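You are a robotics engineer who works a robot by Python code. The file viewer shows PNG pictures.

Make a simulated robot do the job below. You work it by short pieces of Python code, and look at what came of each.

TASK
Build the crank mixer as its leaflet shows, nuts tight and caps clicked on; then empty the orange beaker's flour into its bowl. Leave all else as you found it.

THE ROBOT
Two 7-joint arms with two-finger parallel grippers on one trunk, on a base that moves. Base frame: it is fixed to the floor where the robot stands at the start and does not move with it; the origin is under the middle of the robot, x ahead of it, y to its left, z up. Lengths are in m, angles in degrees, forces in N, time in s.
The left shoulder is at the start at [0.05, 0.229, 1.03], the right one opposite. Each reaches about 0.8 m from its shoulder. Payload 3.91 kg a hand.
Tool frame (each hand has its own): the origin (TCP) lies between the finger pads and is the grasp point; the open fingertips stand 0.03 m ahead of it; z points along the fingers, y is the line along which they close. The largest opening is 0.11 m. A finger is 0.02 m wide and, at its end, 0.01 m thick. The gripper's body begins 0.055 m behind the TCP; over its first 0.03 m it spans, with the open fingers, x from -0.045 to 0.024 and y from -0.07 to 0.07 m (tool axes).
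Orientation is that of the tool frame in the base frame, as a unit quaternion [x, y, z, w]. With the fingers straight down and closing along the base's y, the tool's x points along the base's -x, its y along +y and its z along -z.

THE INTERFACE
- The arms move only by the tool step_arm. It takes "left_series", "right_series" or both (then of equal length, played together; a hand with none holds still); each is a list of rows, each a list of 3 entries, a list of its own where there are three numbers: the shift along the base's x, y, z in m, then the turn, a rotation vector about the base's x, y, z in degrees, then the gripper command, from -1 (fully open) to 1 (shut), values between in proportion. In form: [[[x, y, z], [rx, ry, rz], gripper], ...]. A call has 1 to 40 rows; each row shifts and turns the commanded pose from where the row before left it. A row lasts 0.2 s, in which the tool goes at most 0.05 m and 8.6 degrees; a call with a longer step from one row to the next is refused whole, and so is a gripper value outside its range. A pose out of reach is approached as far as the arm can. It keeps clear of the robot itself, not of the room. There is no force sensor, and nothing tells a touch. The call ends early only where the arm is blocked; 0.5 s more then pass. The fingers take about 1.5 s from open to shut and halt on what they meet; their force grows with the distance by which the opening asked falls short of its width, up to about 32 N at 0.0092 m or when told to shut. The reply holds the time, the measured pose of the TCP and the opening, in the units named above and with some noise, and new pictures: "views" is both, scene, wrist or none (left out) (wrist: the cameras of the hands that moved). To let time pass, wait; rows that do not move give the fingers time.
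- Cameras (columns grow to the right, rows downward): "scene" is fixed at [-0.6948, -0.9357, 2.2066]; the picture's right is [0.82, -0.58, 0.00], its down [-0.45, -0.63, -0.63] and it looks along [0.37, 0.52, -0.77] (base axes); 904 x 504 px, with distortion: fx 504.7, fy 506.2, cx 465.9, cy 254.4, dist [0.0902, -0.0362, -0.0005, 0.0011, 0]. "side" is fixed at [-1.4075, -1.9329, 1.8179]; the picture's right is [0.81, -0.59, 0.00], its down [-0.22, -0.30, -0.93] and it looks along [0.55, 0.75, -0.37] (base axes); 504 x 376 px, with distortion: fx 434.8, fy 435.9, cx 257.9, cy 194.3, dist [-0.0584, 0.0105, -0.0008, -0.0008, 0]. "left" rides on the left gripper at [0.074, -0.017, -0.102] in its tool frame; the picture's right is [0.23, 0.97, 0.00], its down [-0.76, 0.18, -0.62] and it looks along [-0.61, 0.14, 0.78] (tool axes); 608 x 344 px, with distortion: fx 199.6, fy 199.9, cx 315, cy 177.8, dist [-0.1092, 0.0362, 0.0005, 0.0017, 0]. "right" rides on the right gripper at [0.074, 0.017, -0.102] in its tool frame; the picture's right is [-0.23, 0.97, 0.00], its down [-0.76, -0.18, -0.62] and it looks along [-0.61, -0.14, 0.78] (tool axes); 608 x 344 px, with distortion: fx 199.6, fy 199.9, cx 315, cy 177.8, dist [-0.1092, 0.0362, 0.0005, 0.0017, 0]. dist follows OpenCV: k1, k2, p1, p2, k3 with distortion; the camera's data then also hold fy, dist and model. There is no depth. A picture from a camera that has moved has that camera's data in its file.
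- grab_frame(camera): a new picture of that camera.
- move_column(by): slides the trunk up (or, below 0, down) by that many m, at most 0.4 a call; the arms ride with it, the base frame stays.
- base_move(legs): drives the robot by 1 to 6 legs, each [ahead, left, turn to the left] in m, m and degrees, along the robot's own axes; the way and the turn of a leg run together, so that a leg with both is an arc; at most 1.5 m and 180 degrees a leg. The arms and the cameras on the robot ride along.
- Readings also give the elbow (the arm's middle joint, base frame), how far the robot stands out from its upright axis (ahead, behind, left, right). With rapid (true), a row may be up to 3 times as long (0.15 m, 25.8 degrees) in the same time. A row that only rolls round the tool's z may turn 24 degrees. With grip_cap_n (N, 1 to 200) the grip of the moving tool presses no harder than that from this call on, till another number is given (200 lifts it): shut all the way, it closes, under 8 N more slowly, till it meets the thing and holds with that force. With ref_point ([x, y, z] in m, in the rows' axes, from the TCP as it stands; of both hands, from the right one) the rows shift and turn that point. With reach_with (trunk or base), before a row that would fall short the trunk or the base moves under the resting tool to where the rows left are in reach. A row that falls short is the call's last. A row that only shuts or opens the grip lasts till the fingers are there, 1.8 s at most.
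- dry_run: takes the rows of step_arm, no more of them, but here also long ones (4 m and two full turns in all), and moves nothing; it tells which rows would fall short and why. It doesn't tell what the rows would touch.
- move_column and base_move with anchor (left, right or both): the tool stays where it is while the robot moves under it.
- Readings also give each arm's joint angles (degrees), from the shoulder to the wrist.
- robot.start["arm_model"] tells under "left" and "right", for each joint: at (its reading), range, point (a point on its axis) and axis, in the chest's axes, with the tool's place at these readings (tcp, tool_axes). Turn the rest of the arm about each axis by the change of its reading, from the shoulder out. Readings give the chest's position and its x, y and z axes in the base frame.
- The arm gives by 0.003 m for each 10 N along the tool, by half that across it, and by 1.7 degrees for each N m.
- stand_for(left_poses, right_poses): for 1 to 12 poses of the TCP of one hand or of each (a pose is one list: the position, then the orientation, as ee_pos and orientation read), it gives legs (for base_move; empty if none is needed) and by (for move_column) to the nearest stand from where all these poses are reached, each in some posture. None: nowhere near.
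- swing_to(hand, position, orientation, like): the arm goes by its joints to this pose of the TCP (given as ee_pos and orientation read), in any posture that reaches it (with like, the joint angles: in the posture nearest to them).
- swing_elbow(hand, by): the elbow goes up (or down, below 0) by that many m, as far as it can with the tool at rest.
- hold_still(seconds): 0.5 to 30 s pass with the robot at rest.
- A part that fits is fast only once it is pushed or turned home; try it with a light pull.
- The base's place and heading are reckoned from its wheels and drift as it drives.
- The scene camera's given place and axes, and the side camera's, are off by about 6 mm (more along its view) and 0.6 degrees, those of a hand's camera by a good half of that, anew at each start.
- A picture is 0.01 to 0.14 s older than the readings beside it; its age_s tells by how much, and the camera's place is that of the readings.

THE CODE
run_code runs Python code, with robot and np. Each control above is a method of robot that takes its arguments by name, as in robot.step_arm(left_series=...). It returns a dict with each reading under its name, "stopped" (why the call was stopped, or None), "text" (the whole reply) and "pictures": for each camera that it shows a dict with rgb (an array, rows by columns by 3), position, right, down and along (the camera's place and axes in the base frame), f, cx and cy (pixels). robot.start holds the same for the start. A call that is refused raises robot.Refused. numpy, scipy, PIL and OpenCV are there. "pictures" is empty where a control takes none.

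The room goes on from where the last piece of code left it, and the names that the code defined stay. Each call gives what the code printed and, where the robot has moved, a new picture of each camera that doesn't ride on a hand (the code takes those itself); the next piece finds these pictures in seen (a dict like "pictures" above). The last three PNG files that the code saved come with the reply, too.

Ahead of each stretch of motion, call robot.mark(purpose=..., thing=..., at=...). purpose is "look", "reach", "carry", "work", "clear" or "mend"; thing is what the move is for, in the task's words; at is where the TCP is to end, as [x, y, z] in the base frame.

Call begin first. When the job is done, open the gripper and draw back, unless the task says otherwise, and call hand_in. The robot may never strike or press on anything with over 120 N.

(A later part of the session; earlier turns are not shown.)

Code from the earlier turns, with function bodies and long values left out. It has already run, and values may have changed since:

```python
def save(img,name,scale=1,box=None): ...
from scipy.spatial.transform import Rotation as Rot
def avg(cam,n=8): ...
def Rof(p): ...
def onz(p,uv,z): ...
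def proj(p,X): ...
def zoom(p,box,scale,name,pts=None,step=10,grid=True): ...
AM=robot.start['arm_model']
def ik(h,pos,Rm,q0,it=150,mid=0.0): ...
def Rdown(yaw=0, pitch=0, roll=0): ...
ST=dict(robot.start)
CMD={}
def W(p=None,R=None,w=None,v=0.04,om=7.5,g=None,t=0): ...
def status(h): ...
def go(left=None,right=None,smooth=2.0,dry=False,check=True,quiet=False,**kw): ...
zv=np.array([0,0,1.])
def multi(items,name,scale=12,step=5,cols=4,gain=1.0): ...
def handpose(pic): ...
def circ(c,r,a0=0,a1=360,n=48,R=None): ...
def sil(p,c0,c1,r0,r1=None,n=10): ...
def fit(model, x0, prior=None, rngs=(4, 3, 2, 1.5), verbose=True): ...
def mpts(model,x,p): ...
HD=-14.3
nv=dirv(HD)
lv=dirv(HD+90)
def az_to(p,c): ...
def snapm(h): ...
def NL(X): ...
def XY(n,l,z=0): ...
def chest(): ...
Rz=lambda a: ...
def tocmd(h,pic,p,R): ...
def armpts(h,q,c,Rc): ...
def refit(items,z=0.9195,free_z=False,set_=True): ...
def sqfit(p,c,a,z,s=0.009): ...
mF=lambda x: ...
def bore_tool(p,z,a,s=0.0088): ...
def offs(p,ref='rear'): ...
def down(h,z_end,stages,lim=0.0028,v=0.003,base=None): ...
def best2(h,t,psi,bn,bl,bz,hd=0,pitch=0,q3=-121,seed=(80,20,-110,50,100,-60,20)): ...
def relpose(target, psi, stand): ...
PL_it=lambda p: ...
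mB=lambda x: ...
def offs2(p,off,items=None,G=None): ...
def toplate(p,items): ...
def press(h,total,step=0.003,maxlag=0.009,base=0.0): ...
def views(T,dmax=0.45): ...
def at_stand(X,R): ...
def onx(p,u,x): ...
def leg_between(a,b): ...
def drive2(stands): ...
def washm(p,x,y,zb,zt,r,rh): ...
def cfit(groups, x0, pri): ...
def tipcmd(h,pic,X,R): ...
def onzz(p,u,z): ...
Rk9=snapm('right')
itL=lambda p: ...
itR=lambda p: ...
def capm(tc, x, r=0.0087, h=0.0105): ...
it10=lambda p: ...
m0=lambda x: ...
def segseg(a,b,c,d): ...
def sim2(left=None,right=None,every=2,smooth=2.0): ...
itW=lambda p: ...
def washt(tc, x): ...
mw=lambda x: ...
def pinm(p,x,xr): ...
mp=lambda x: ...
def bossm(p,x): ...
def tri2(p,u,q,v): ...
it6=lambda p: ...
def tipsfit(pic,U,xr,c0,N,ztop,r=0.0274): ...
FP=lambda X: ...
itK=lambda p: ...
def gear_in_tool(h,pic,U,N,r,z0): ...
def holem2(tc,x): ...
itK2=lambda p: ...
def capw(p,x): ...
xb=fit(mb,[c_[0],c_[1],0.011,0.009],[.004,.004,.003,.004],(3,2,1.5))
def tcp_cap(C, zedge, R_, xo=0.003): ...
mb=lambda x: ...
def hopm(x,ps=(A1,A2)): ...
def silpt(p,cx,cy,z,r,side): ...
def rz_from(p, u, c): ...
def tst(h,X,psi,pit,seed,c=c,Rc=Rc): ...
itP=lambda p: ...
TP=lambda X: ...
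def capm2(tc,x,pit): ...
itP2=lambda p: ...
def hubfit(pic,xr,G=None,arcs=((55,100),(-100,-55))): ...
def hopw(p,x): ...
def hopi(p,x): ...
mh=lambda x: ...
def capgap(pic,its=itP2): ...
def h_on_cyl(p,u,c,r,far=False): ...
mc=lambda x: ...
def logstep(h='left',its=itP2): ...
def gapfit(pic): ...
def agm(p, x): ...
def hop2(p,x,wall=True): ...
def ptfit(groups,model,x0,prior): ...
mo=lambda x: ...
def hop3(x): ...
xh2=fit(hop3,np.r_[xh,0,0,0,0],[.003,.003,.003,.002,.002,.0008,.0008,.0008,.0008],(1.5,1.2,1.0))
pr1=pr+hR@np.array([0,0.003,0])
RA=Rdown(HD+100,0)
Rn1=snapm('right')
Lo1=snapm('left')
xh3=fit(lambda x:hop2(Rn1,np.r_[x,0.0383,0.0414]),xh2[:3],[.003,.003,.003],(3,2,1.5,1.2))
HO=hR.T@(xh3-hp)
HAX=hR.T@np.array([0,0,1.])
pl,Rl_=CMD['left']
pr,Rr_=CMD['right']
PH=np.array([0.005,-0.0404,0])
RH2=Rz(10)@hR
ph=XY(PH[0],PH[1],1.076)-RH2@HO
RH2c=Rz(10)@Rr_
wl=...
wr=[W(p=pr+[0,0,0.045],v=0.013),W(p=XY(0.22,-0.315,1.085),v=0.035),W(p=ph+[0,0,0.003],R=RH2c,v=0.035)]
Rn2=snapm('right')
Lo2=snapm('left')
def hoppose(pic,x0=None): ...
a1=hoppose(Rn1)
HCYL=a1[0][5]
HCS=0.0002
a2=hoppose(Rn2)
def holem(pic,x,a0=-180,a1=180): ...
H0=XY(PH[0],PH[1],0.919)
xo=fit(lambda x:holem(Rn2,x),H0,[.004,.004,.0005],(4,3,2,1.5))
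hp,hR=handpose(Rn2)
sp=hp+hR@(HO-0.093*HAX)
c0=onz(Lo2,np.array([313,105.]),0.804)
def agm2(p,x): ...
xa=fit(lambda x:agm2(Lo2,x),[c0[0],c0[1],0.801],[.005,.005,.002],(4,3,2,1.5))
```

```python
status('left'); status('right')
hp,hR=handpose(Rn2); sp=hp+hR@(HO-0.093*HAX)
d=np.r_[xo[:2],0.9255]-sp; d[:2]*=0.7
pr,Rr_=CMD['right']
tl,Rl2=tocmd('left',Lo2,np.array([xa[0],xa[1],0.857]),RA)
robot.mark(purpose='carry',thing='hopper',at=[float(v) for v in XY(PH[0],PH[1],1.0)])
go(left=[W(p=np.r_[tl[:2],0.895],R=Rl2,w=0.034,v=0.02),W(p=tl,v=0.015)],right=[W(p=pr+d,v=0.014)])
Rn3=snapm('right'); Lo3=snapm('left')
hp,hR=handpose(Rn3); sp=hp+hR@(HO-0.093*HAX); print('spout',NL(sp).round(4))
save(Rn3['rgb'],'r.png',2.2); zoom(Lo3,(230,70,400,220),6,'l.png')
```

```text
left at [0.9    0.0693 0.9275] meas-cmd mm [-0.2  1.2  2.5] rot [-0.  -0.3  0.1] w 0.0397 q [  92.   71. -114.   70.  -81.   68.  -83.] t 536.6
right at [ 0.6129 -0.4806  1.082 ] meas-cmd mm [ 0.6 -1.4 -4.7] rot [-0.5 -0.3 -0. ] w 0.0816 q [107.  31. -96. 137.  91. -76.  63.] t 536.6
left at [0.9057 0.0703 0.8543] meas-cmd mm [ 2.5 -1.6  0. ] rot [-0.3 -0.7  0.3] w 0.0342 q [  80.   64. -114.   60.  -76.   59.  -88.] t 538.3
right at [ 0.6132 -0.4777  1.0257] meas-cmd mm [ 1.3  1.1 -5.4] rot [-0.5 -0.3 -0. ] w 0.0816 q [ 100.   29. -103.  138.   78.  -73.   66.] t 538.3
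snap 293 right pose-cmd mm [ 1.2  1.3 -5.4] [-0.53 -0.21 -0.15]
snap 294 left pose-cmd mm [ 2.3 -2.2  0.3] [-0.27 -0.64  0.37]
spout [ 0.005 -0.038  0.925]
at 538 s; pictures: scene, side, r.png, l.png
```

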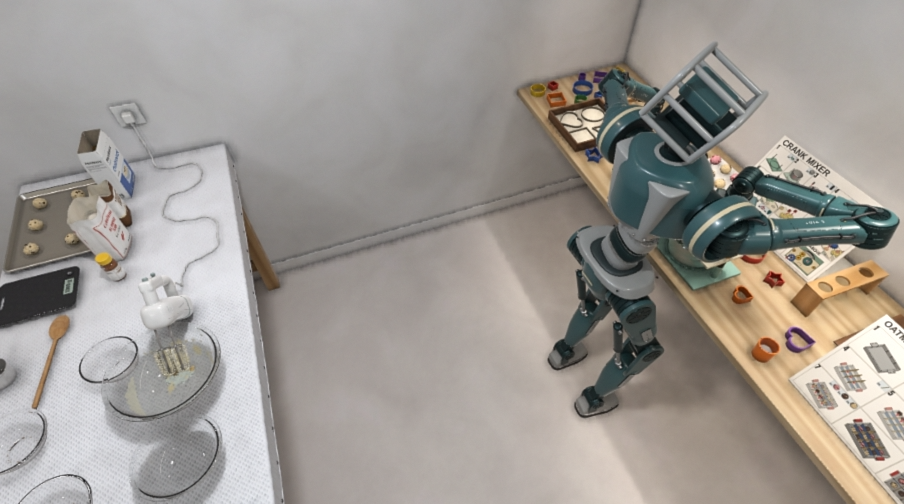

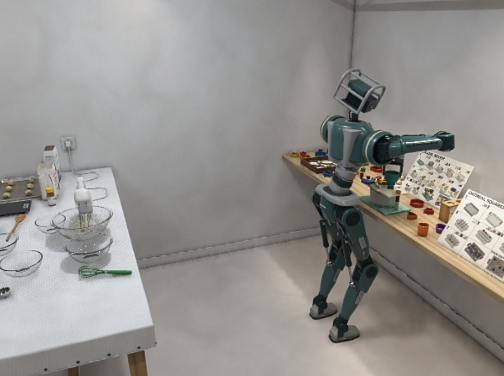

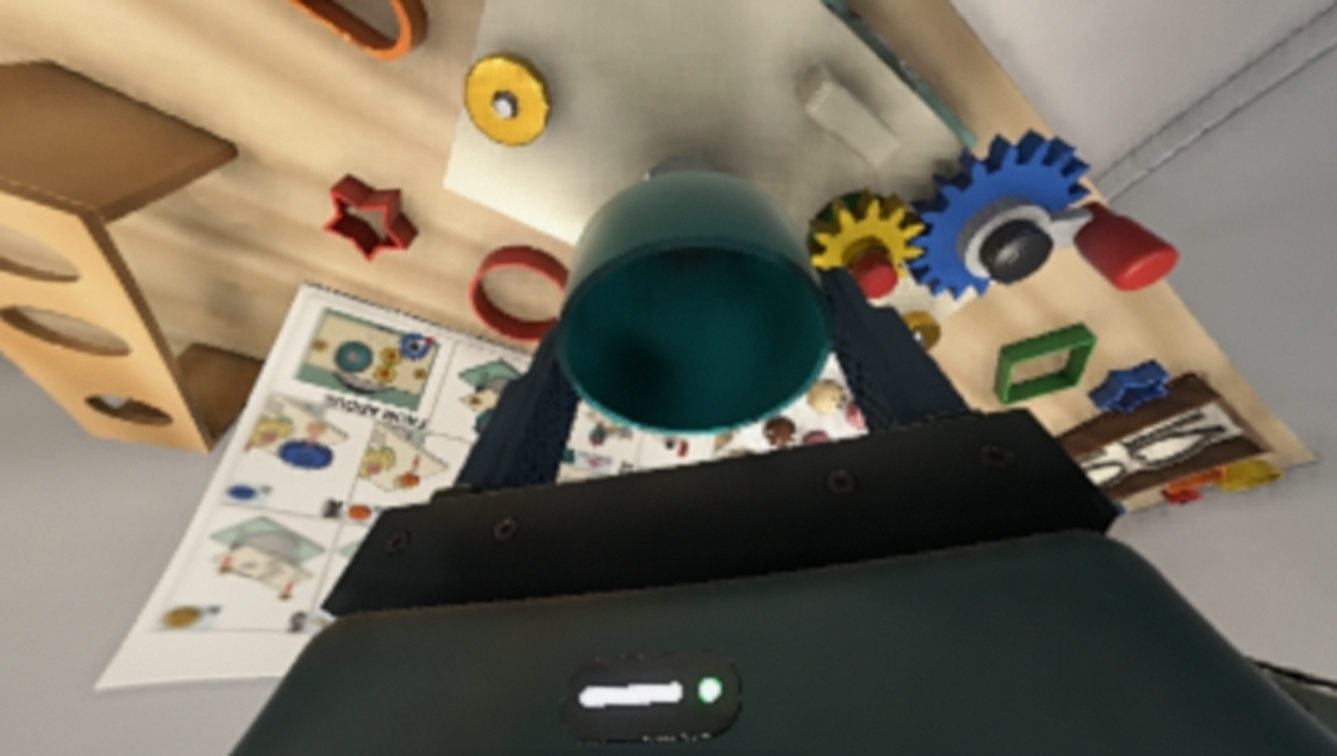

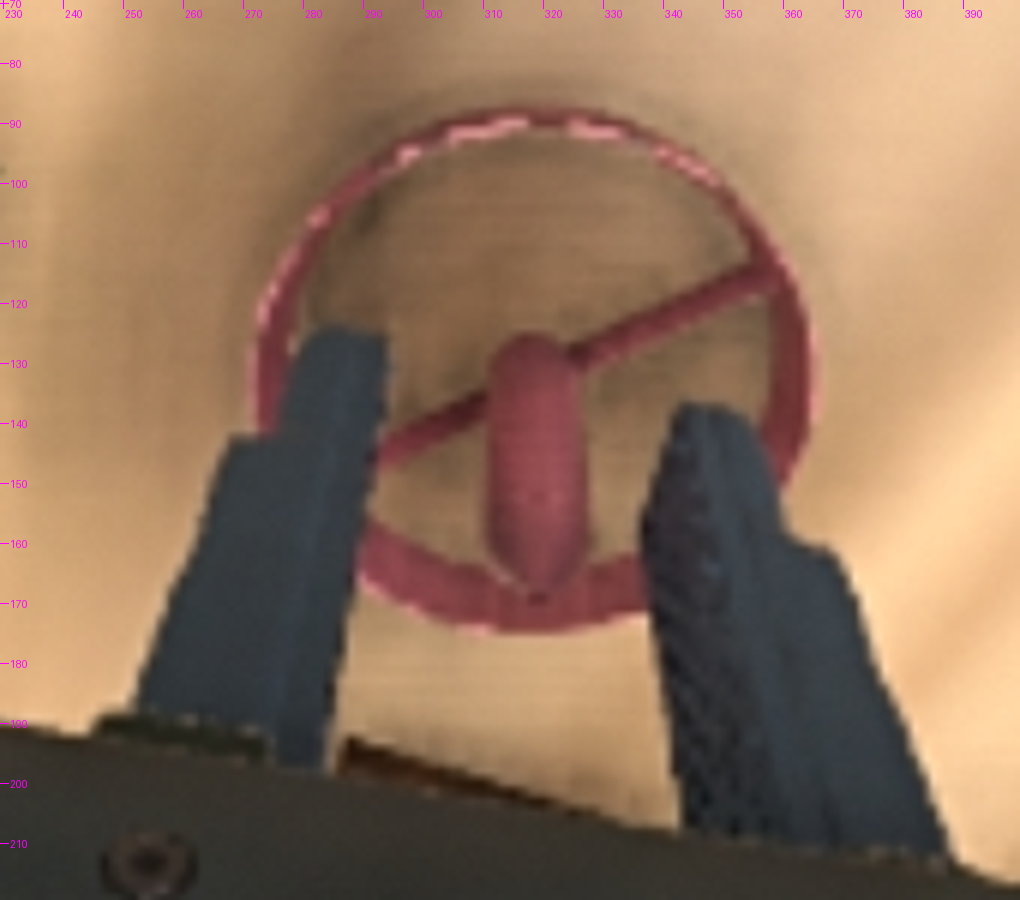

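```python
itH=lambda p:[(p,'R',0.45,0.97),(p,'B',0.02,0.2),(p,'F',0.3,0.55)]
for p_ in(Rn2,Rn3):
    xr,mr=refit(itH(p_),free_z=True,set_=False); hp,hR=handpose(p_); sp=hp+hR@(HO-0.093*HAX)
    print('spout in plate',(Rz(-xr[2])@(sp-np.r_[xr[:2],xr[3]])).round(4))
    if p_ is Rn2: PHc=Rz(-xr[2])@(xo-np.r_[xr[:2],xr[3]]); print('hole in plate',PHc.round(4))
def holen(pic,x):
    a=az_to(pic,[x[0],x[1],0]); return [(pic,circ(x[:3],0.0192,a-50,a+50,16))]
xo3=fit(lambda x:holen(Rn3,x),xo,[.003,.003,.0003],(3,2,1.5)); print('spout-hole',((NL(sp)-NL(xo3))*1000).round(1))
zoom(Rn3,(190,0,450,150),5,'r.png',np.vstack([mpts(mr,xr,Rn3),mpts(lambda x:holen(Rn3,x),xo3,Rn3)]))
def agm3(p,x):
    a=az_to(p,[x[0],x[1],0]); z0=x[2]
    return [(p,circ([x[0],x[1],z0],x[3],a-60,a+60,20)),(p,circ([x[0],x[1],z0+0.012],x[3],a+150,a+205,14)),(p,circ([x[0],x[1],z0+0.012],x[3],a+70,a+100,6)),(p,circ([x[0],x[1],z0+0.012],x[3],a-95,a-70,6))]+[(p,s_) for s_ in sil(p,[x[0],x[1],z0+0.015],[x[0],x[1],z0+0.032],0.0058,n=8)]
xa3=fit(lambda x:agm3(Lo3,x),np.r_[xa[:2],0.802,0.0368],[.004,.004,.002,.0005],(4,3,2,1.5)); hp,hR=handpose(Lo3)
print('agitator',NL(xa3[:3]).round(4),'in tool',(hR.T@(xa3[:3]-hp)).round(4))
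zs=np.linspace(0.82,0.87,101); 
for uv in((319,169.5),(319,158)):
    dd=[np.linalg.norm(np.array(proj(Lo3,np.r_[xa3[:2],z])).ravel()-uv) for z in zs]; print(uv,zs[np.argmin(dd)],min(dd))
zoom(Lo3,(255,75,385,190),8,'l.png',mpts(lambda x:agm3(Lo3,x),xa3,Lo3))
```

```text
fit [  0.619   -0.4375 -13.8479   0.9199] sd mm [  0.13   0.21 229.16   0.79] n 72 med px 0.02
shift NL mm [0.6 0.3] hd -0.55 z 0.9199
spout in plate [ 0.0056 -0.0408  0.0612]
hole in plate [ 0.0049 -0.0403 -0.0012]
fit [  0.6184  -0.4367 -13.7984   0.9201] sd mm [  0.1    0.13 155.28   0.4 ] n 81 med px 0.12
shift NL mm [-0.2  0.9] hd -0.5 z 0.9201
spout in plate [ 0.0055 -0.0389  0.0048]
fit [ 0.614  -0.4775  0.9187] sd mm [0.27 0.32 0.3 ] n 10 med px 0.22
spout-hole [0.  1.8 6.3]
fit [0.9029 0.0718 0.8023 0.0361] sd mm [0.19 0.65 1.29 0.33] n 51 med px 0.38
agitator [0.1598 0.5613 0.8023] in tool [-0.0022  0.003   0.0522]
(319, 169.5) 0.8545 1.2474749203055333
(319, 158) 0.841 0.8460630843233377
at 538 s; pictures: r.png, l.png
```

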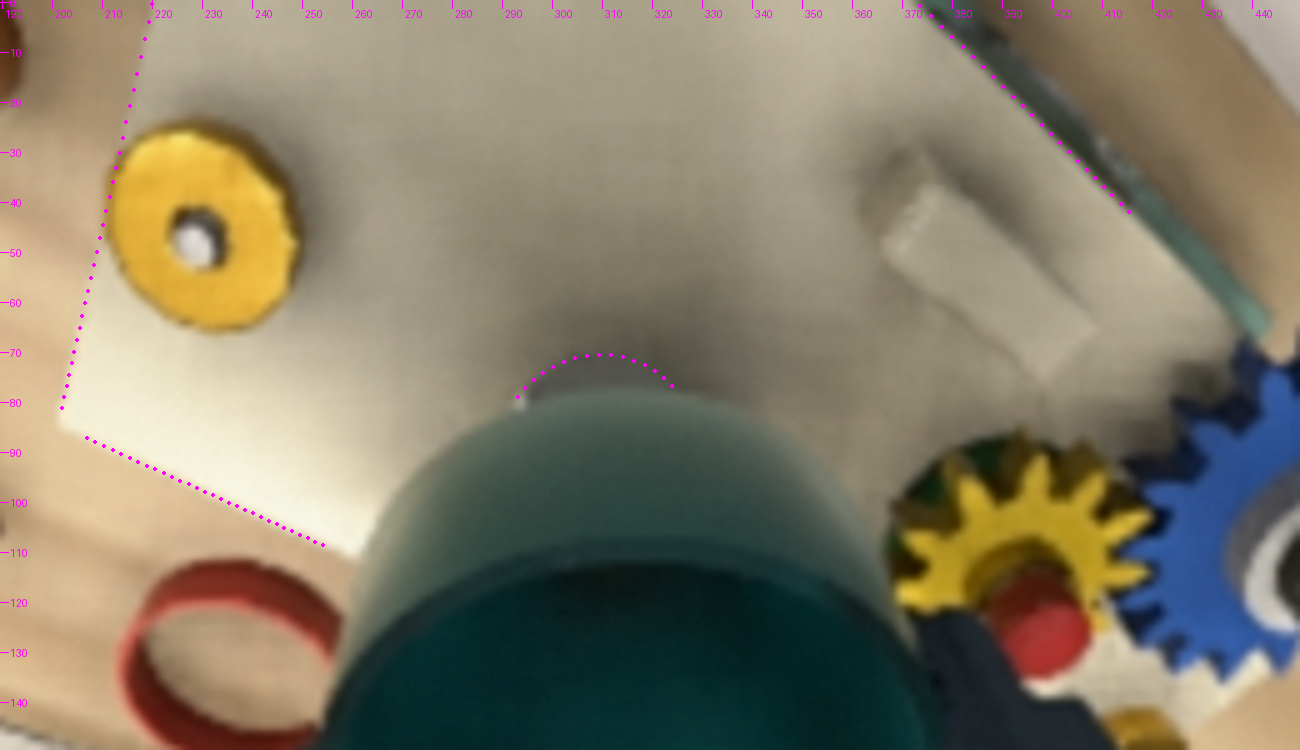

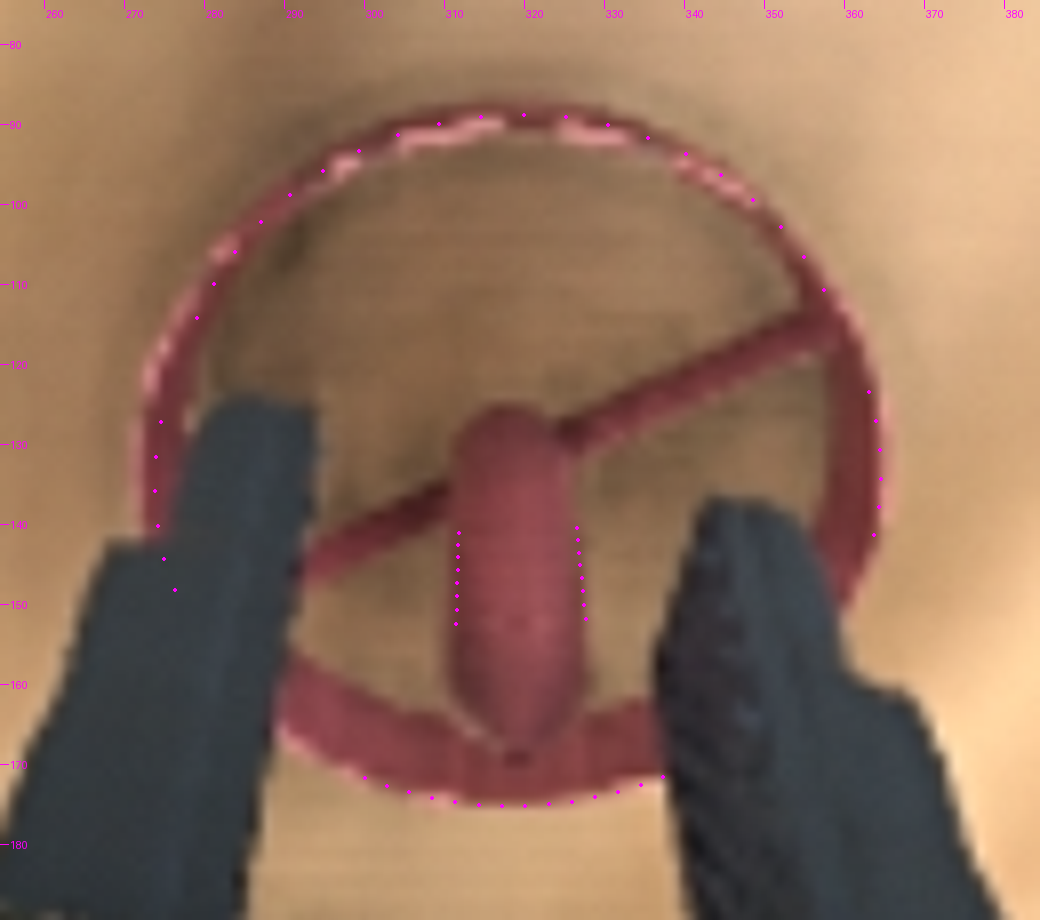

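```python
pr,Rr_=CMD['right']; pl,Rl_=CMD['left']; hp,hR=handpose(Lo3)
pl1=pl+hR@np.array([-0.0018,0.0018,0]); pl1[2]=pl[2]-0.002
pr1=pr-0.0013*lv-0.0003*nv
robot.mark(purpose='carry',thing='hopper',at=[float(v) for v in XY(PH[0],PH[1],1.0)])
go(left=[W(p=pl1,w=0.024,t=2),W(g=1.0,t=4)],right=[W(p=pr1+[0,0,-0.002],t=2),W(p=pr1+[0,0,-0.013],v=0.003)],smooth=1)
Rn4=snapm('right'); Lo4=snapm('left')
xr,mr=refit(itH(Rn4),free_z=True,set_=False); hp,hR=handpose(Rn4); sp=hp+hR@(HO-0.093*HAX)
print('spout in plate',(Rz(-xr[2])@(sp-np.r_[xr[:2],xr[3]])).round(4)); a4=hoppose(Rn4)
zoom(Rn4,(190,0,450,210),4,'r.png',a4[2]); zoom(Lo4,(255,75,385,190),8,'l.png')
```

```text
left at [0.9021 0.0749 0.8528] meas-cmd mm [0.6 1.1 0.5] rot [-0.3 -0.2  0.2] w 0.0114 q [  79.   65. -114.   60.  -76.   59.  -88.] t 540.1
right at [ 0.6132 -0.4795  1.0127] meas-cmd mm [ 1.9  0.5 -5.4] rot [-0.3  0.3 -0. ] w 0.0816 q [  98.   29. -104.  137.   76.  -72.   66.] t 540.1
snap 295 right pose-cmd mm [ 1.8  1.2 -5.8] [-0.42  0.29 -0.06]
snap 296 left pose-cmd mm [1.2 0.6 0.5] [-0.3  -0.18  0.26]
fit [  0.6184  -0.4369 -13.7935   0.9192] sd mm [  0.09   0.11 137.24   0.33] n 82 med px 0.11
shift NL mm [-0.1  0.7] hd -0.5 z 0.9192
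spout in plate [ 0.0049 -0.04   -0.0076]
rim in tool [-0.0006  0.0002  0.0094] axis in tool [-0.219 -0.015 -0.976] tilt n,l deg [ 1.5 -0.5] cyl 0.0351 rim [ 0.006  -0.0392  1.0033]
at 540 s; pictures: scene, side, r.png, l.png
```

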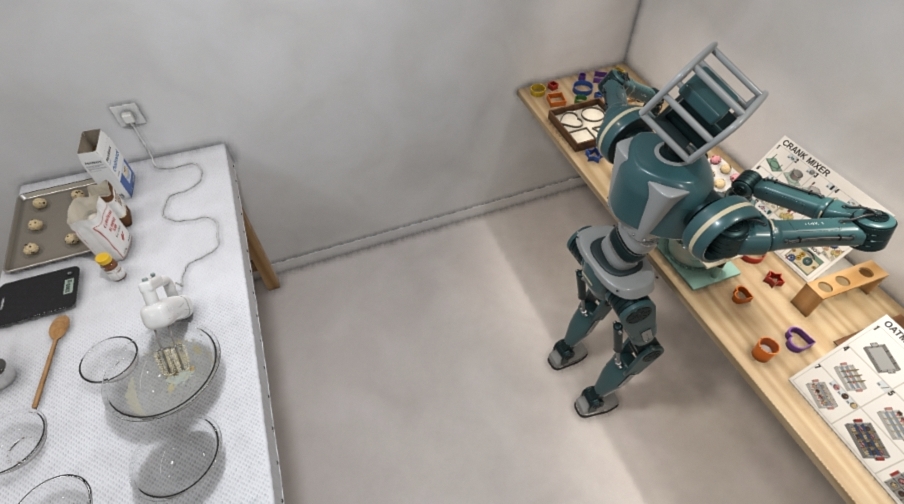

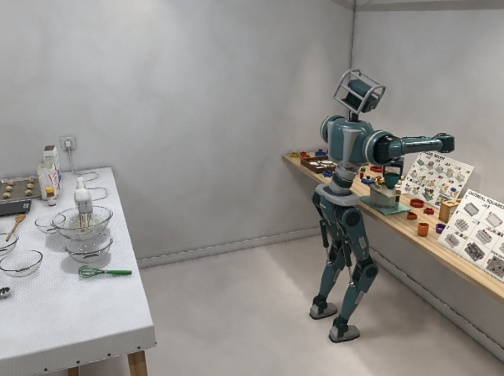

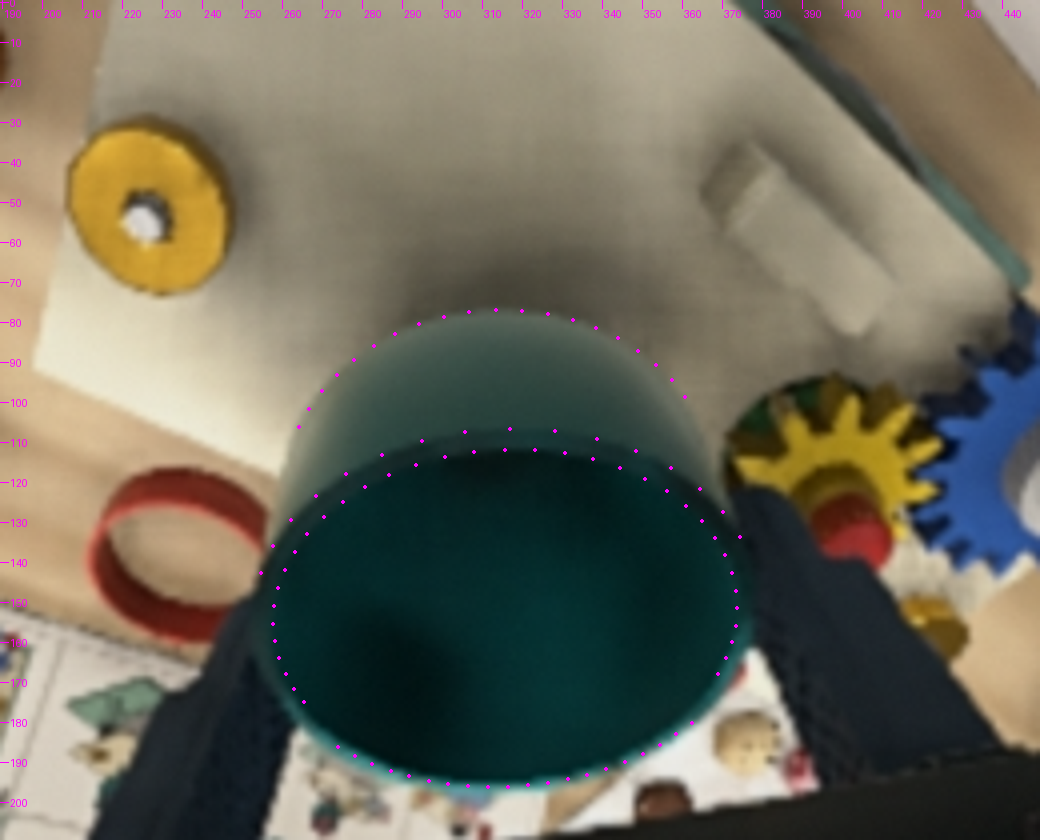

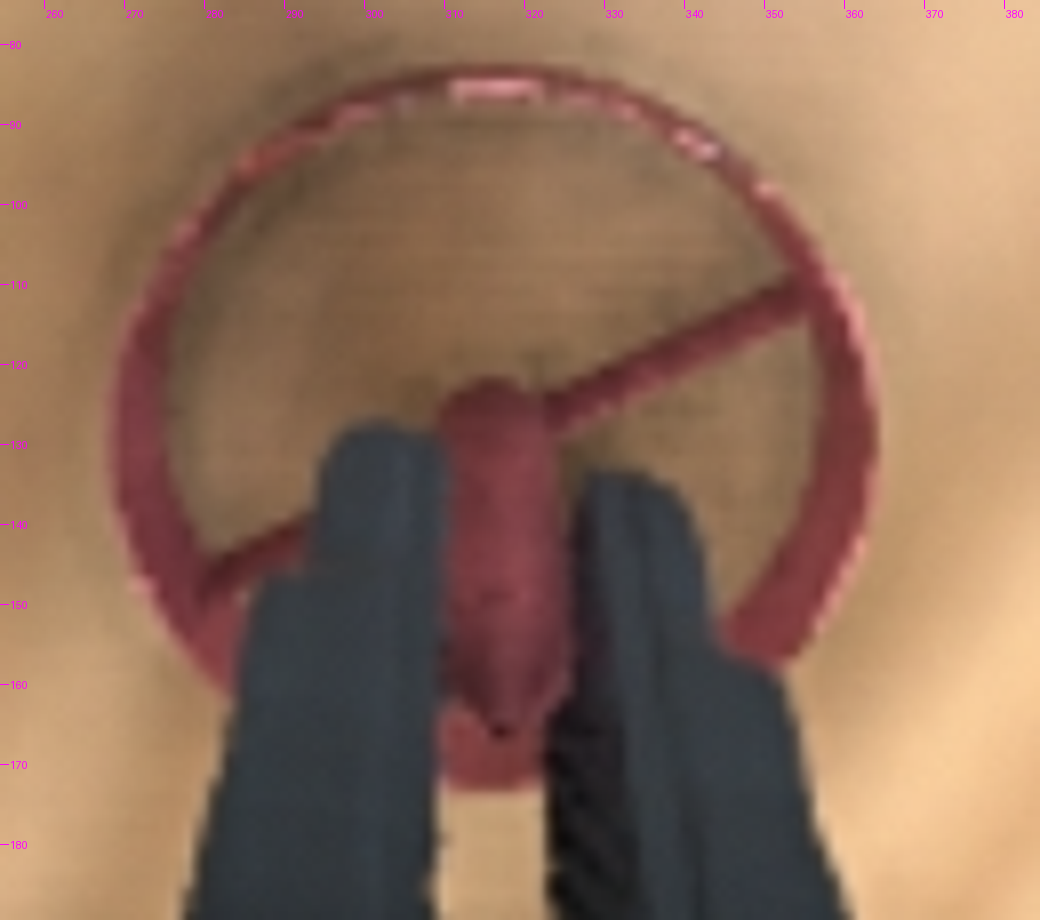

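```python
pr,Rr_=CMD['right']
go(right=[W(p=pr+[0,0,-0.010],v=0.003)],smooth=1)
lg=press('right',0.010,step=0.002,maxlag=0.003,base=-0.0054)
Rn5=snapm('right')
xr,mr=refit(itH(Rn5),free_z=True,set_=False); hp,hR=handpose(Rn5); sp=hp+hR@(HO-0.093*HAX)
print('spout in plate',(Rz(-xr[2])@(sp-np.r_[xr[:2],xr[3]])).round(4)); a5=hoppose(Rn5)
zoom(Rn5,(190,0,450,210),4,'r.png',a5[2])
```

```text
right at [ 0.6128 -0.4796  1.0019] meas-cmd mm [ 1.5  0.4 -6.2] rot [-0.4  0.3 -0.1] w 0.0816 q [  97.   29. -106.  137.   74.  -72.   66.] t 541.3
z 1.0007 lag -0.0 mm  w 0.0816
z 0.9984 lag -0.3 mm  w 0.0816
z 0.9983 lag 1.6 mm  w 0.0816
z 0.9982 lag 3.5 mm  w 0.0816
snap 297 right pose-cmd mm [ 1.7  1.1 -1.6] [-0.76 -0.19 -0.11]
fit [  0.6192  -0.4367 -13.8421   0.919 ] sd mm [  0.09   0.1  125.94   0.29] n 84 med px 0.13
shift NL mm [0.6 1.1] hd -0.55 z 0.919
spout in plate [ 0.005  -0.0408 -0.0211]
rim in tool [-0.0006  0.0001  0.0094] axis in tool [-0.222 -0.014 -0.975] tilt n,l deg [ 1.  -0.1] cyl 0.0351 rim [ 0.006  -0.0394  0.9895]
at 544 s; pictures: scene, side, r.png
```

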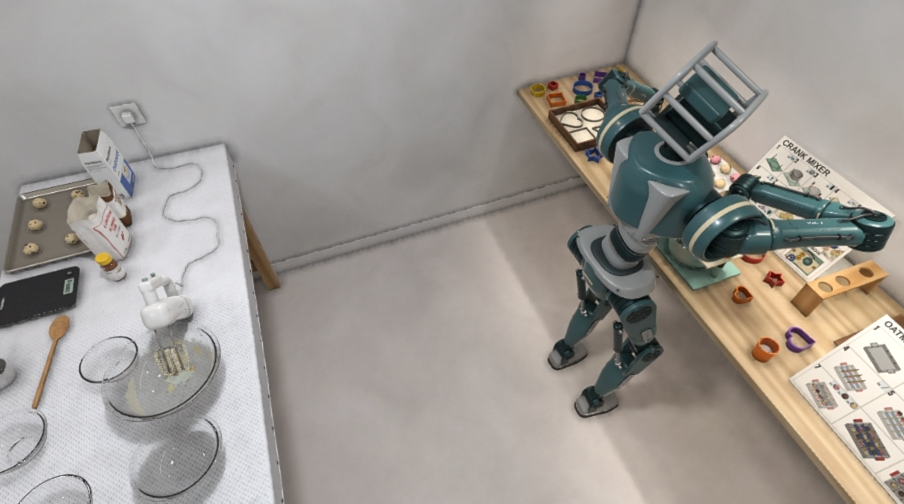

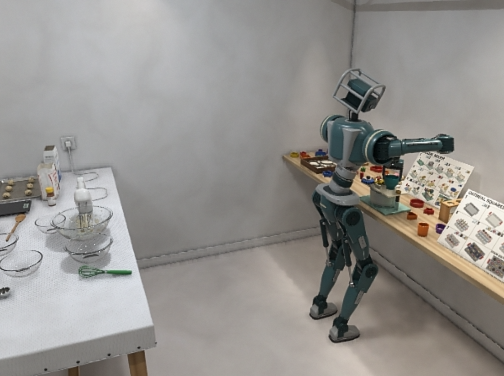

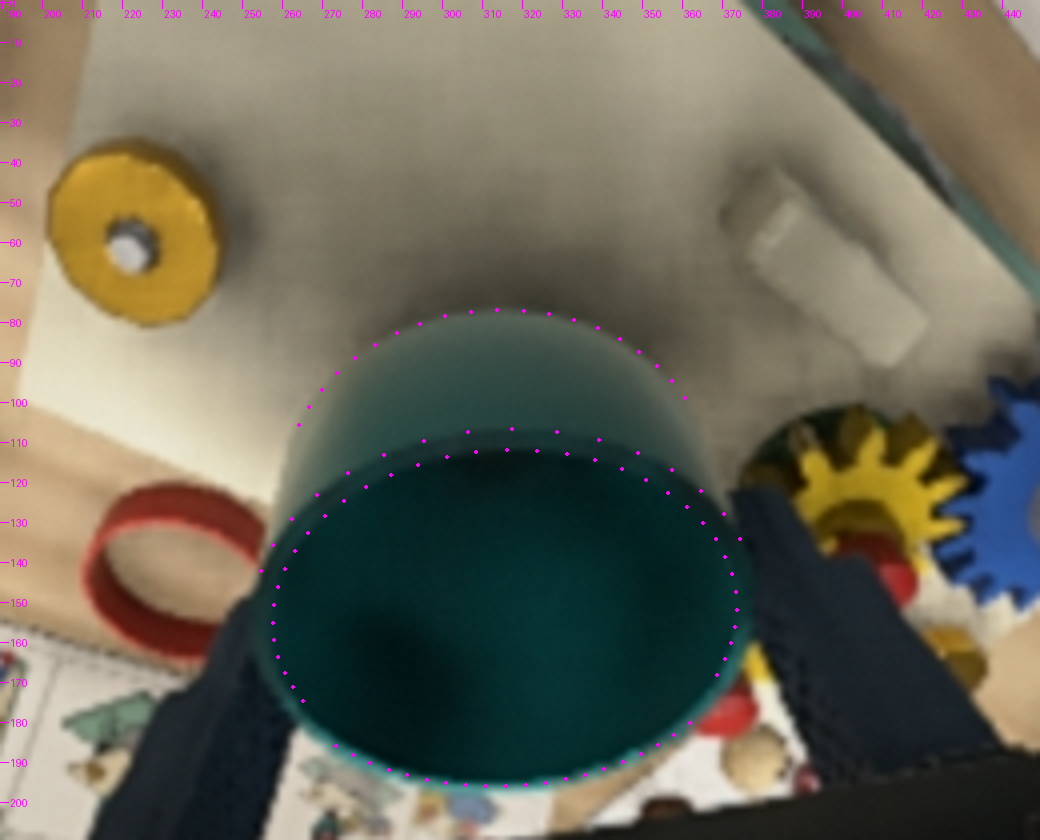

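```python
names=[k for k,v in list(globals().items()) if isinstance(v,dict) and 'rgb' in v and 'base' in v]
BK=XY(-0.06,-0.41,0.83)
sc=[]
for k in names:
    p_=globals()[k]
    if p_['rgb'].shape[1]!=608: continue
    c_=(BK-np.array(p_['position']))@Rof(p_)
    if c_[2]<0.03: continue
    u=np.array(proj(p_,BK)).ravel()
    if 15<u[0]<593 and 15<u[1]<330 and abs(c_[0]/c_[2])<1.9 and abs(c_[1]/c_[2])<1.2:
        m_=p_.get('mask'); 
        sc.append((round(float(np.linalg.norm(c_)),3),k,u.round().astype(int)))
sc.sort(key=lambda s:s[0]); print([(a,b,tuple(c)) for a,b,c in sc[:24]])
multi([(globals()[k],(u[0]-45,u[1]-40,u[0]+45,u[1]+40)) for _,k,u in sc[:12]],'a.png',scale=4,step=20,cols=4,gain=1.1)
Ss=avg('scene',1); Sd=avg('side',1)
u=np.array(proj(Ss,BK)).ravel().astype(int); v=np.array(proj(Sd,BK)).ravel().astype(int)
multi([(Ss,(u[0]-45,u[1]-40,u[0]+45,u[1]+40)),(Sd,(v[0]-45,v[1]-40,v[0]+45,v[1]+40))],'b.png',scale=8,step=10,cols=2)
```

```text
[(0.194, 'Rg2', (np.int64(164), np.int64(200))), (0.213, 'Y', (np.int64(177), np.int64(174))), (0.213, 'Rg1', (np.int64(177), np.int64(174))), (0.329, 'G2r', (np.int64(220), np.int64(88))), (0.329, 'G3r', (np.int64(220), np.int64(88))), (0.329, 'G4r', (np.int64(220), np.int64(88))), (0.329, 'G5r', (np.int64(220), np.int64(89))), (0.329, 'H1r', (np.int64(192), np.int64(25))), (0.329, 'Rn', (np.int64(191), np.int64(24))), (0.329, 'H9r', (np.int64(192), np.int64(24))), (0.329, 'H10r', (np.int64(192), np.int64(24))), (0.33, 'G6r', (np.int64(220), np.int64(89))), (0.33, 'G7r', (np.int64(220), np.int64(89))), (0.33, 'G8r', (np.int64(220), np.int64(89))), (0.33, 'G9r', (np.int64(220), np.int64(89))), (0.379, 'C9', (np.int64(68), np.int64(66))), (0.386, 'C8', (np.int64(78), np.int64(64))), (0.388, 'C10', (np.int64(80), np.int64(66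))), (0.389, 'C7', (np.int64(78), np.int64(66))), (0.39, 'C6', (np.int64(79), np.int64(67))), (0.391, 'Ra', (np.int64(159), np.int64(95))), (0.391, 'Rk9', (np.int64(158), np.int64(95))), (0.392, 'Rb', (np.int64(159), np.int64(94))), (0.41, 'C4', (np.int64(109), np.int64(62)))]
at 544 s; pictures: a.png, b.png
```

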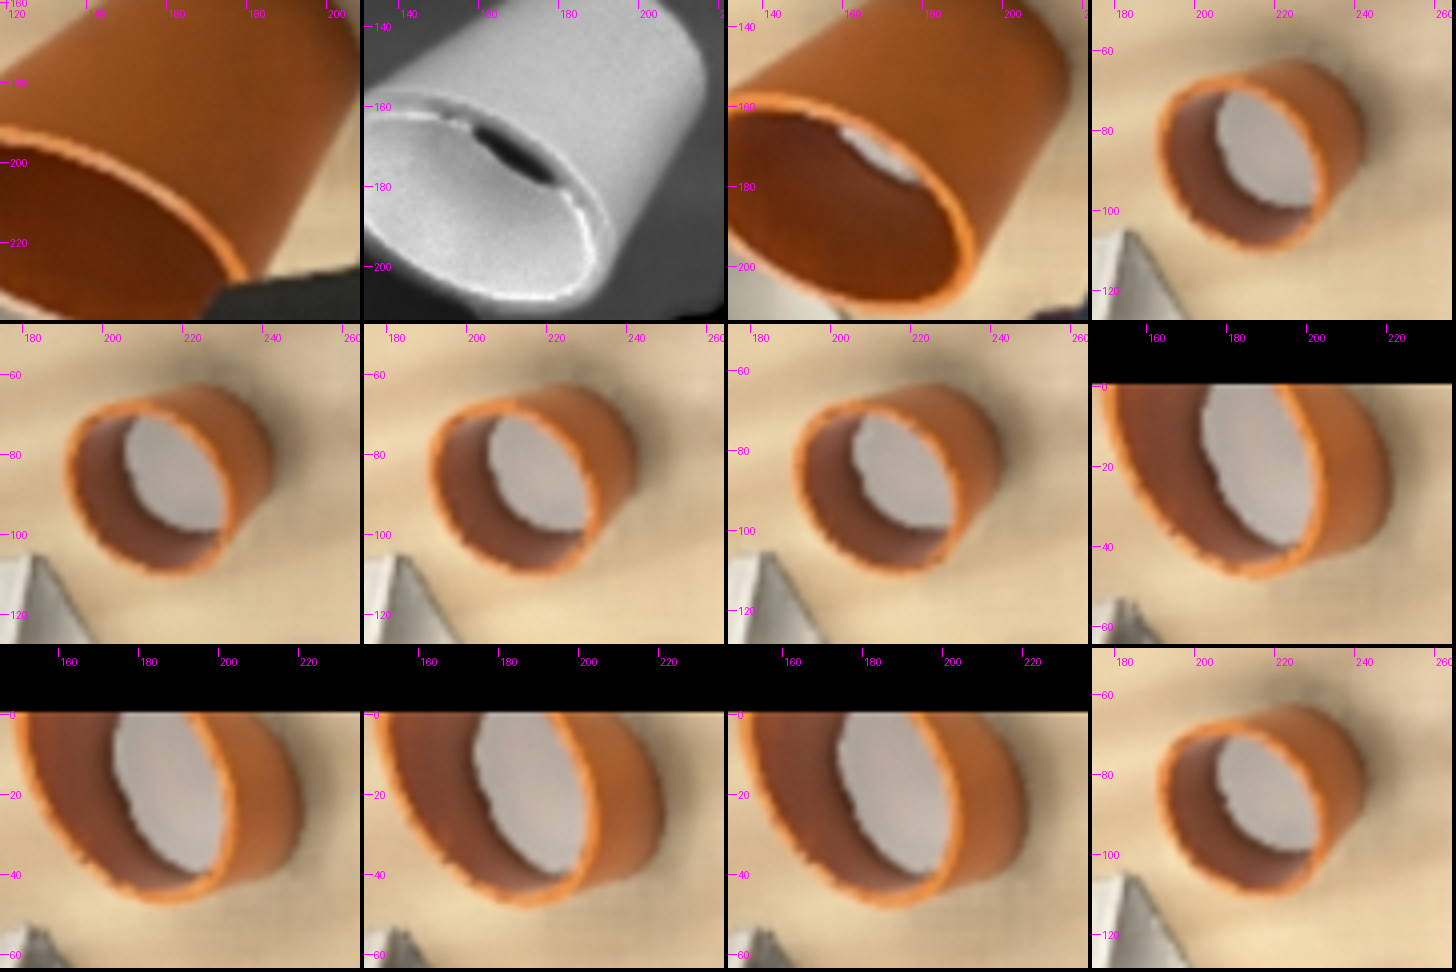

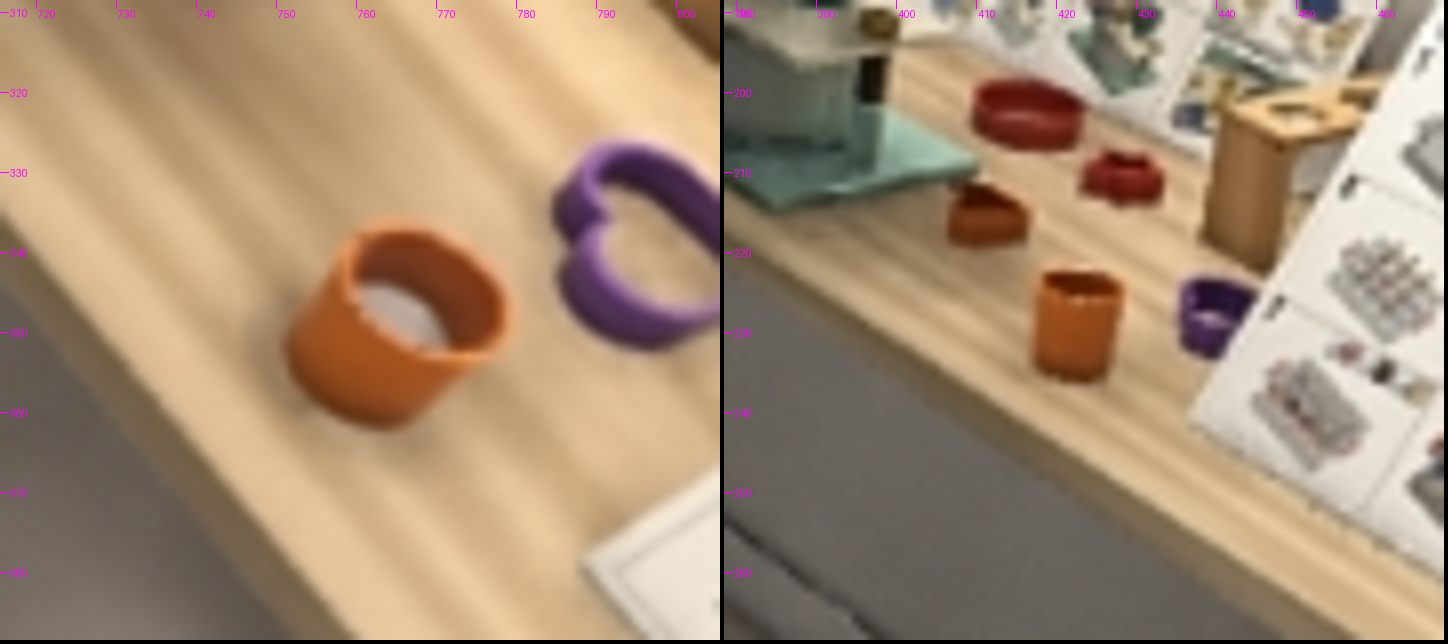

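```python
def bkm(p,x,fl=None):
    # x: cx,cy,ztop,r_out,r_in,r_bottom,zflour
    a=az_to(p,[x[0],x[1],0]); z0=0.801
    o=[(p,circ([x[0],x[1],z0],x[5],a-70,a+70,16)),(p,circ([x[0],x[1],x[2]],x[4],a-100,a+100,24)),(p,circ([x[0],x[1],x[2]],x[3],a+110,a+250,18))]
    o+=[(p,s_) for s_ in sil(p,[x[0],x[1],z0+0.008],[x[0],x[1],x[2]-0.008],x[5]+0.12*(x[3]-x[5]),x[3]-0.12*(x[3]-x[5]),n=8)]
    if fl: o.append((p,circ([x[0],x[1],x[6]],x[4],a+180-fl,a+180+fl,12)))
    return o
out=[]
for k,uv,fl in(('Rg1',(155,184),20),('G2r',(211,88.5),60),('Rk9',None,50)):
    p_=globals()[k]
    c0=onz(p_,np.array(uv,float),0.866) if uv else xb[:3]
    xb=fit(lambda x:bkm(p_,x,fl),[c0[0],c0[1],0.866,0.030,0.0275,0.030,0.83],[.01,.01,.008,.003,.003,.003,.01],(7,5,3,2,1.5))
    print(k,NL(xb[:3]).round(4),p_['base'])
    u=np.array(proj(p_,np.r_[xb[:2],0.835])).ravel().astype(int)
    out.append((p_,(u[0]-60,u[1]-55,u[0]+60,u[1]+55),mpts(lambda x:bkm(p_,x,fl),xb,p_)))
multi(out,'a.png',scale=4.3,step=20,cols=3)
save(Rk9['rgb'],'r.png',2.2)
```

```text
fit [ 0.4511 -0.8001  0.8701  0.0239  0.0232  0.0233  0.8385] sd mm [0.23 0.6  0.45 0.2  0.15 0.39 0.63] n 74 med px 0.16
Rg1 [-0.0794 -0.3912  0.8701] [0.3015, -0.3984, -13.6]
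fit [ 0.4622 -0.8176  0.8573  0.0273  0.0239  0.024   0.8237] sd mm [0.1  0.63 1.1  0.23 0.21 0.43 1.44] n 86 med px 0.16
G2r [-0.0646 -0.4057  0.8573] [0.2191, -0.3136, -13.5]
fit [ 0.4649 -0.8199  0.857   0.0266  0.0245  0.0243  0.8226] sd mm [0.15 0.59 0.64 0.27 0.23 0.38 0.88] n 86 med px 0.25
Rk9 [-0.0614 -0.4072  0.857 ] [0.3145, -0.35, -13.6]
at 544 s; pictures: a.png, r.png
```

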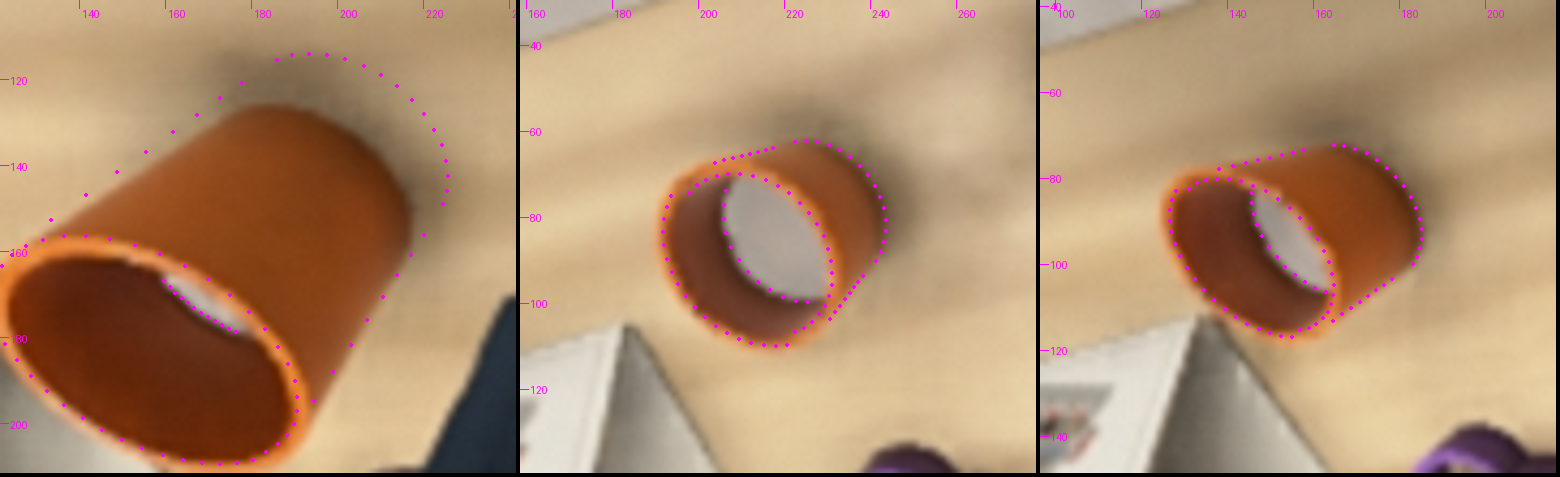

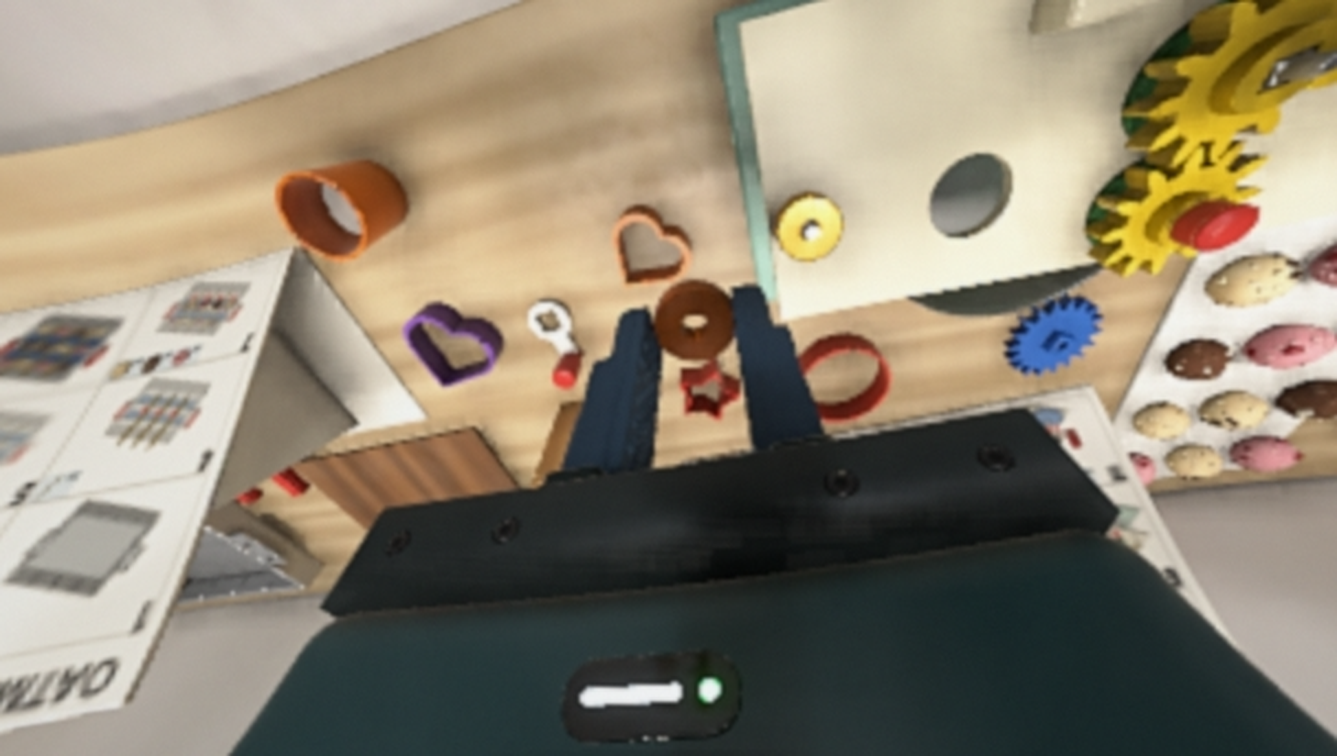

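```python
print(AM['right']['range']); c,Rc=chest(); print('chest',NL(c).round(3),(Rz(-HD)@Rc).round(3)); print({k:v for k,v in ST.items() if 'stand' in k or 'column' in k or 'trunk' in k})
def Rside(a,p,above=True): return Rdown(HD+a+180,-p) if above else Rdown(HD+a,p)
def azv(a): return np.cos(np.radians(a))*nv+np.sin(np.radians(a))*lv
BKP=np.array([-0.062,-0.407]); ZG=0.836; ZR=0.857; RB=0.027; BACK=0.012
def pourpose(a,p,above,th,lip,dirn=90):
    # lip: position of the lowest rim point; th: tip angle
    u=azv(a+dirn); Q=Rot.from_rotvec(np.cross(zv,u)*np.radians(th)).as_matrix(); R0_=Rside(a,p,above)
    g=-(u*RB+zv*(ZR-ZG))-BACK*R0_[:,2]
    return lip+Q@g,Q@R0_
HOPC=XY(0.0052,-0.040,0.9905)
def lipat(a,th,dirn=90): return HOPC-azv(a+dirn)*0.018+zv*np.interp(th,[0,50,90,130],[0.07,0.04,0.028,0.025])
lo,hi=np.array(AM['right']['range']).T
def evalp(sn,sl,a0,a1,p,above,seeds,dirn=90,show=False):
    cc=c+(sn+0.281)*nv+(sl-0.009)*lv; best=None
    R0_=Rside(a0,p,above); P0=XY(*BKP,ZG)-BACK*R0_[:,2]
    path=[(P0,R0_),(P0+[0,0,0.1],R0_)]
    Pp,Rp=pourpose(a1,p,above,0,lipat(a1,0,dirn),dirn)
    path.append(((P0+Pp)/2+[0,0,0.08],Rside((a0+a1)/2,p,above)))
    path+=[pourpose(a1,p,above,th,lipat(a1,th,dirn),dirn) for th in(0,35,70,100,130)]
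    for s in seeds:
        q=np.array(s,float); Qs=[]; ok=True
        for i,(P_,R_) in enumerate(path):
            q,e1,e2=ik('right',Rc.T@(P_-cc),Rc.T@R_,q,80 if i==0 else 50)
            if e1>0.002 or e2>1: ok=False; break
            Qs.append(q)
        if not ok: continue
        Qs=np.array(Qs); mg=np.minimum(Qs-lo,hi-Qs).min()
        if best is None or mg>best[0]: best=(mg,Qs,path,cc)
    if best and show:
        for q,(P_,R_) in zip(best[1],best[2]):
            P,tcp,R=armpts('right',q,best[3],Rc); print(NL(P_).round(3),q.round(0),'elbow',NL(P[3]).round(2),'wrist',NL(P[5]).round(2))
    return best
seeds=[[20,20,-30,90,0,0,0],[30,30,-40,90,60,-30,-120],[30,30,-40,90,60,-30,120],[30,30,-40,90,-60,30,120],[30,30,-40,90,-60,30,-120]]
import time; t0=time.time()
for sn,sl in((-0.281,0.009),(-0.40,0.0),(-0.48,-0.03)):
    for above in(True,False):
        for a0,a1 in((0,30),(0,60),(-20,15)):
            b=evalp(sn,sl,a0,a1,70,above,seeds)
            print(sn,sl,above,a0,a1,None if b is None else (round(b[0]),b[1][0].round(0),b[1][3].round(0),b[1][-1].round(0)))
print(time.time()-t0)
```

```text
[[-66.0, 170.0], [-23.0, 147.0], [-147.0, 147.0], [2.0, 144.0], [-164.0, 164.0], [-115.0, 115.0], [-172.0, 172.0]]
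chest [-0.284  0.004  1.231] [[ 1.    -0.015 -0.001]
 [ 0.015  1.    -0.   ]
 [ 0.001  0.     1.   ]]
{'trunk travel left (down, up)': [-0.45, 0.053], 'stands out': [0.508, 0.295, 0.601, 0.424]}
-0.281 0.009 True 0 30 None
-0.281 0.009 True 0 60 None
-0.281 0.009 True -20 15 None
-0.281 0.009 False 0 30 None
-0.281 0.009 False 0 60 None
-0.281 0.009 False -20 15 None
-0.4 0.0 True 0 30 None
-0.4 0.0 True 0 60 None
-0.4 0.0 True -20 15 None
-0.4 0.0 False 0 30 None
-0.4 0.0 False 0 60 (4, array([-46.,  30.,  14., 110.,  15.,   2.,  18.]), array([ 30.,  51., -45., 124.,  65., -32.,  -8.]), array([ -3.,  31., -32., 123., -50.,   1., -53.]))
-0.4 0.0 False -20 15 None
-0.48 -0.03 True 0 30 (8, array([-21.,   2.,  26., 106.,  61., -29., 125.]), array([  5., -15.,  -9., 122.,  13., -65., 154.]), array([ -2.,  -0., -31., 112., -68., -18., 114.]))
-0.48 -0.03 True 0 60 (16, array([-21.,   1.,  27., 106.,  61., -30., 124.]), array([ 21.,   1.,  -7., 106.,  54., -74., 140.]), array([ 15.,  26., -39., 108.,  23.,   1.,  59.]))
-0.48 -0.03 True -20 15 (1, array([-14., -20.,  33., 110.,  32., -23., 136.]), array([ -1., -22., -15., 125., -11., -58., 166.]), array([  9.,   6., -48., 108., -80., -51., 127.]))
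-0.48 -0.03 False 0 30 (9, array([-24.,   9.,  20., 106.,  58., -22., -45.]), array([ 12.,   8., -23., 122.,  14., -59.,   2.]), array([ 23.,  24., -61., 112., -66., -51., -42.]))
-0.48 -0.03 False 0 60 (16, array([-24.,   9.,  20., 106.,  58., -22., -45.]), array([ 25.,  19., -22., 106.,  63., -58., -30.]), array([ 14.,  26., -38., 108., -11.,   1., -87.]))
-0.48 -0.03 False -20 15 (7, array([-18., -11.,  25., 110.,  15., -19., -19.]), array([ 10.,   5., -31., 125., -12., -64.,  20.]), array([ 23.,  16., -64., 108., -70., -68., -47.]))
10.734248161315918
at 544 s; pictures: none, as the robot has not moved
```

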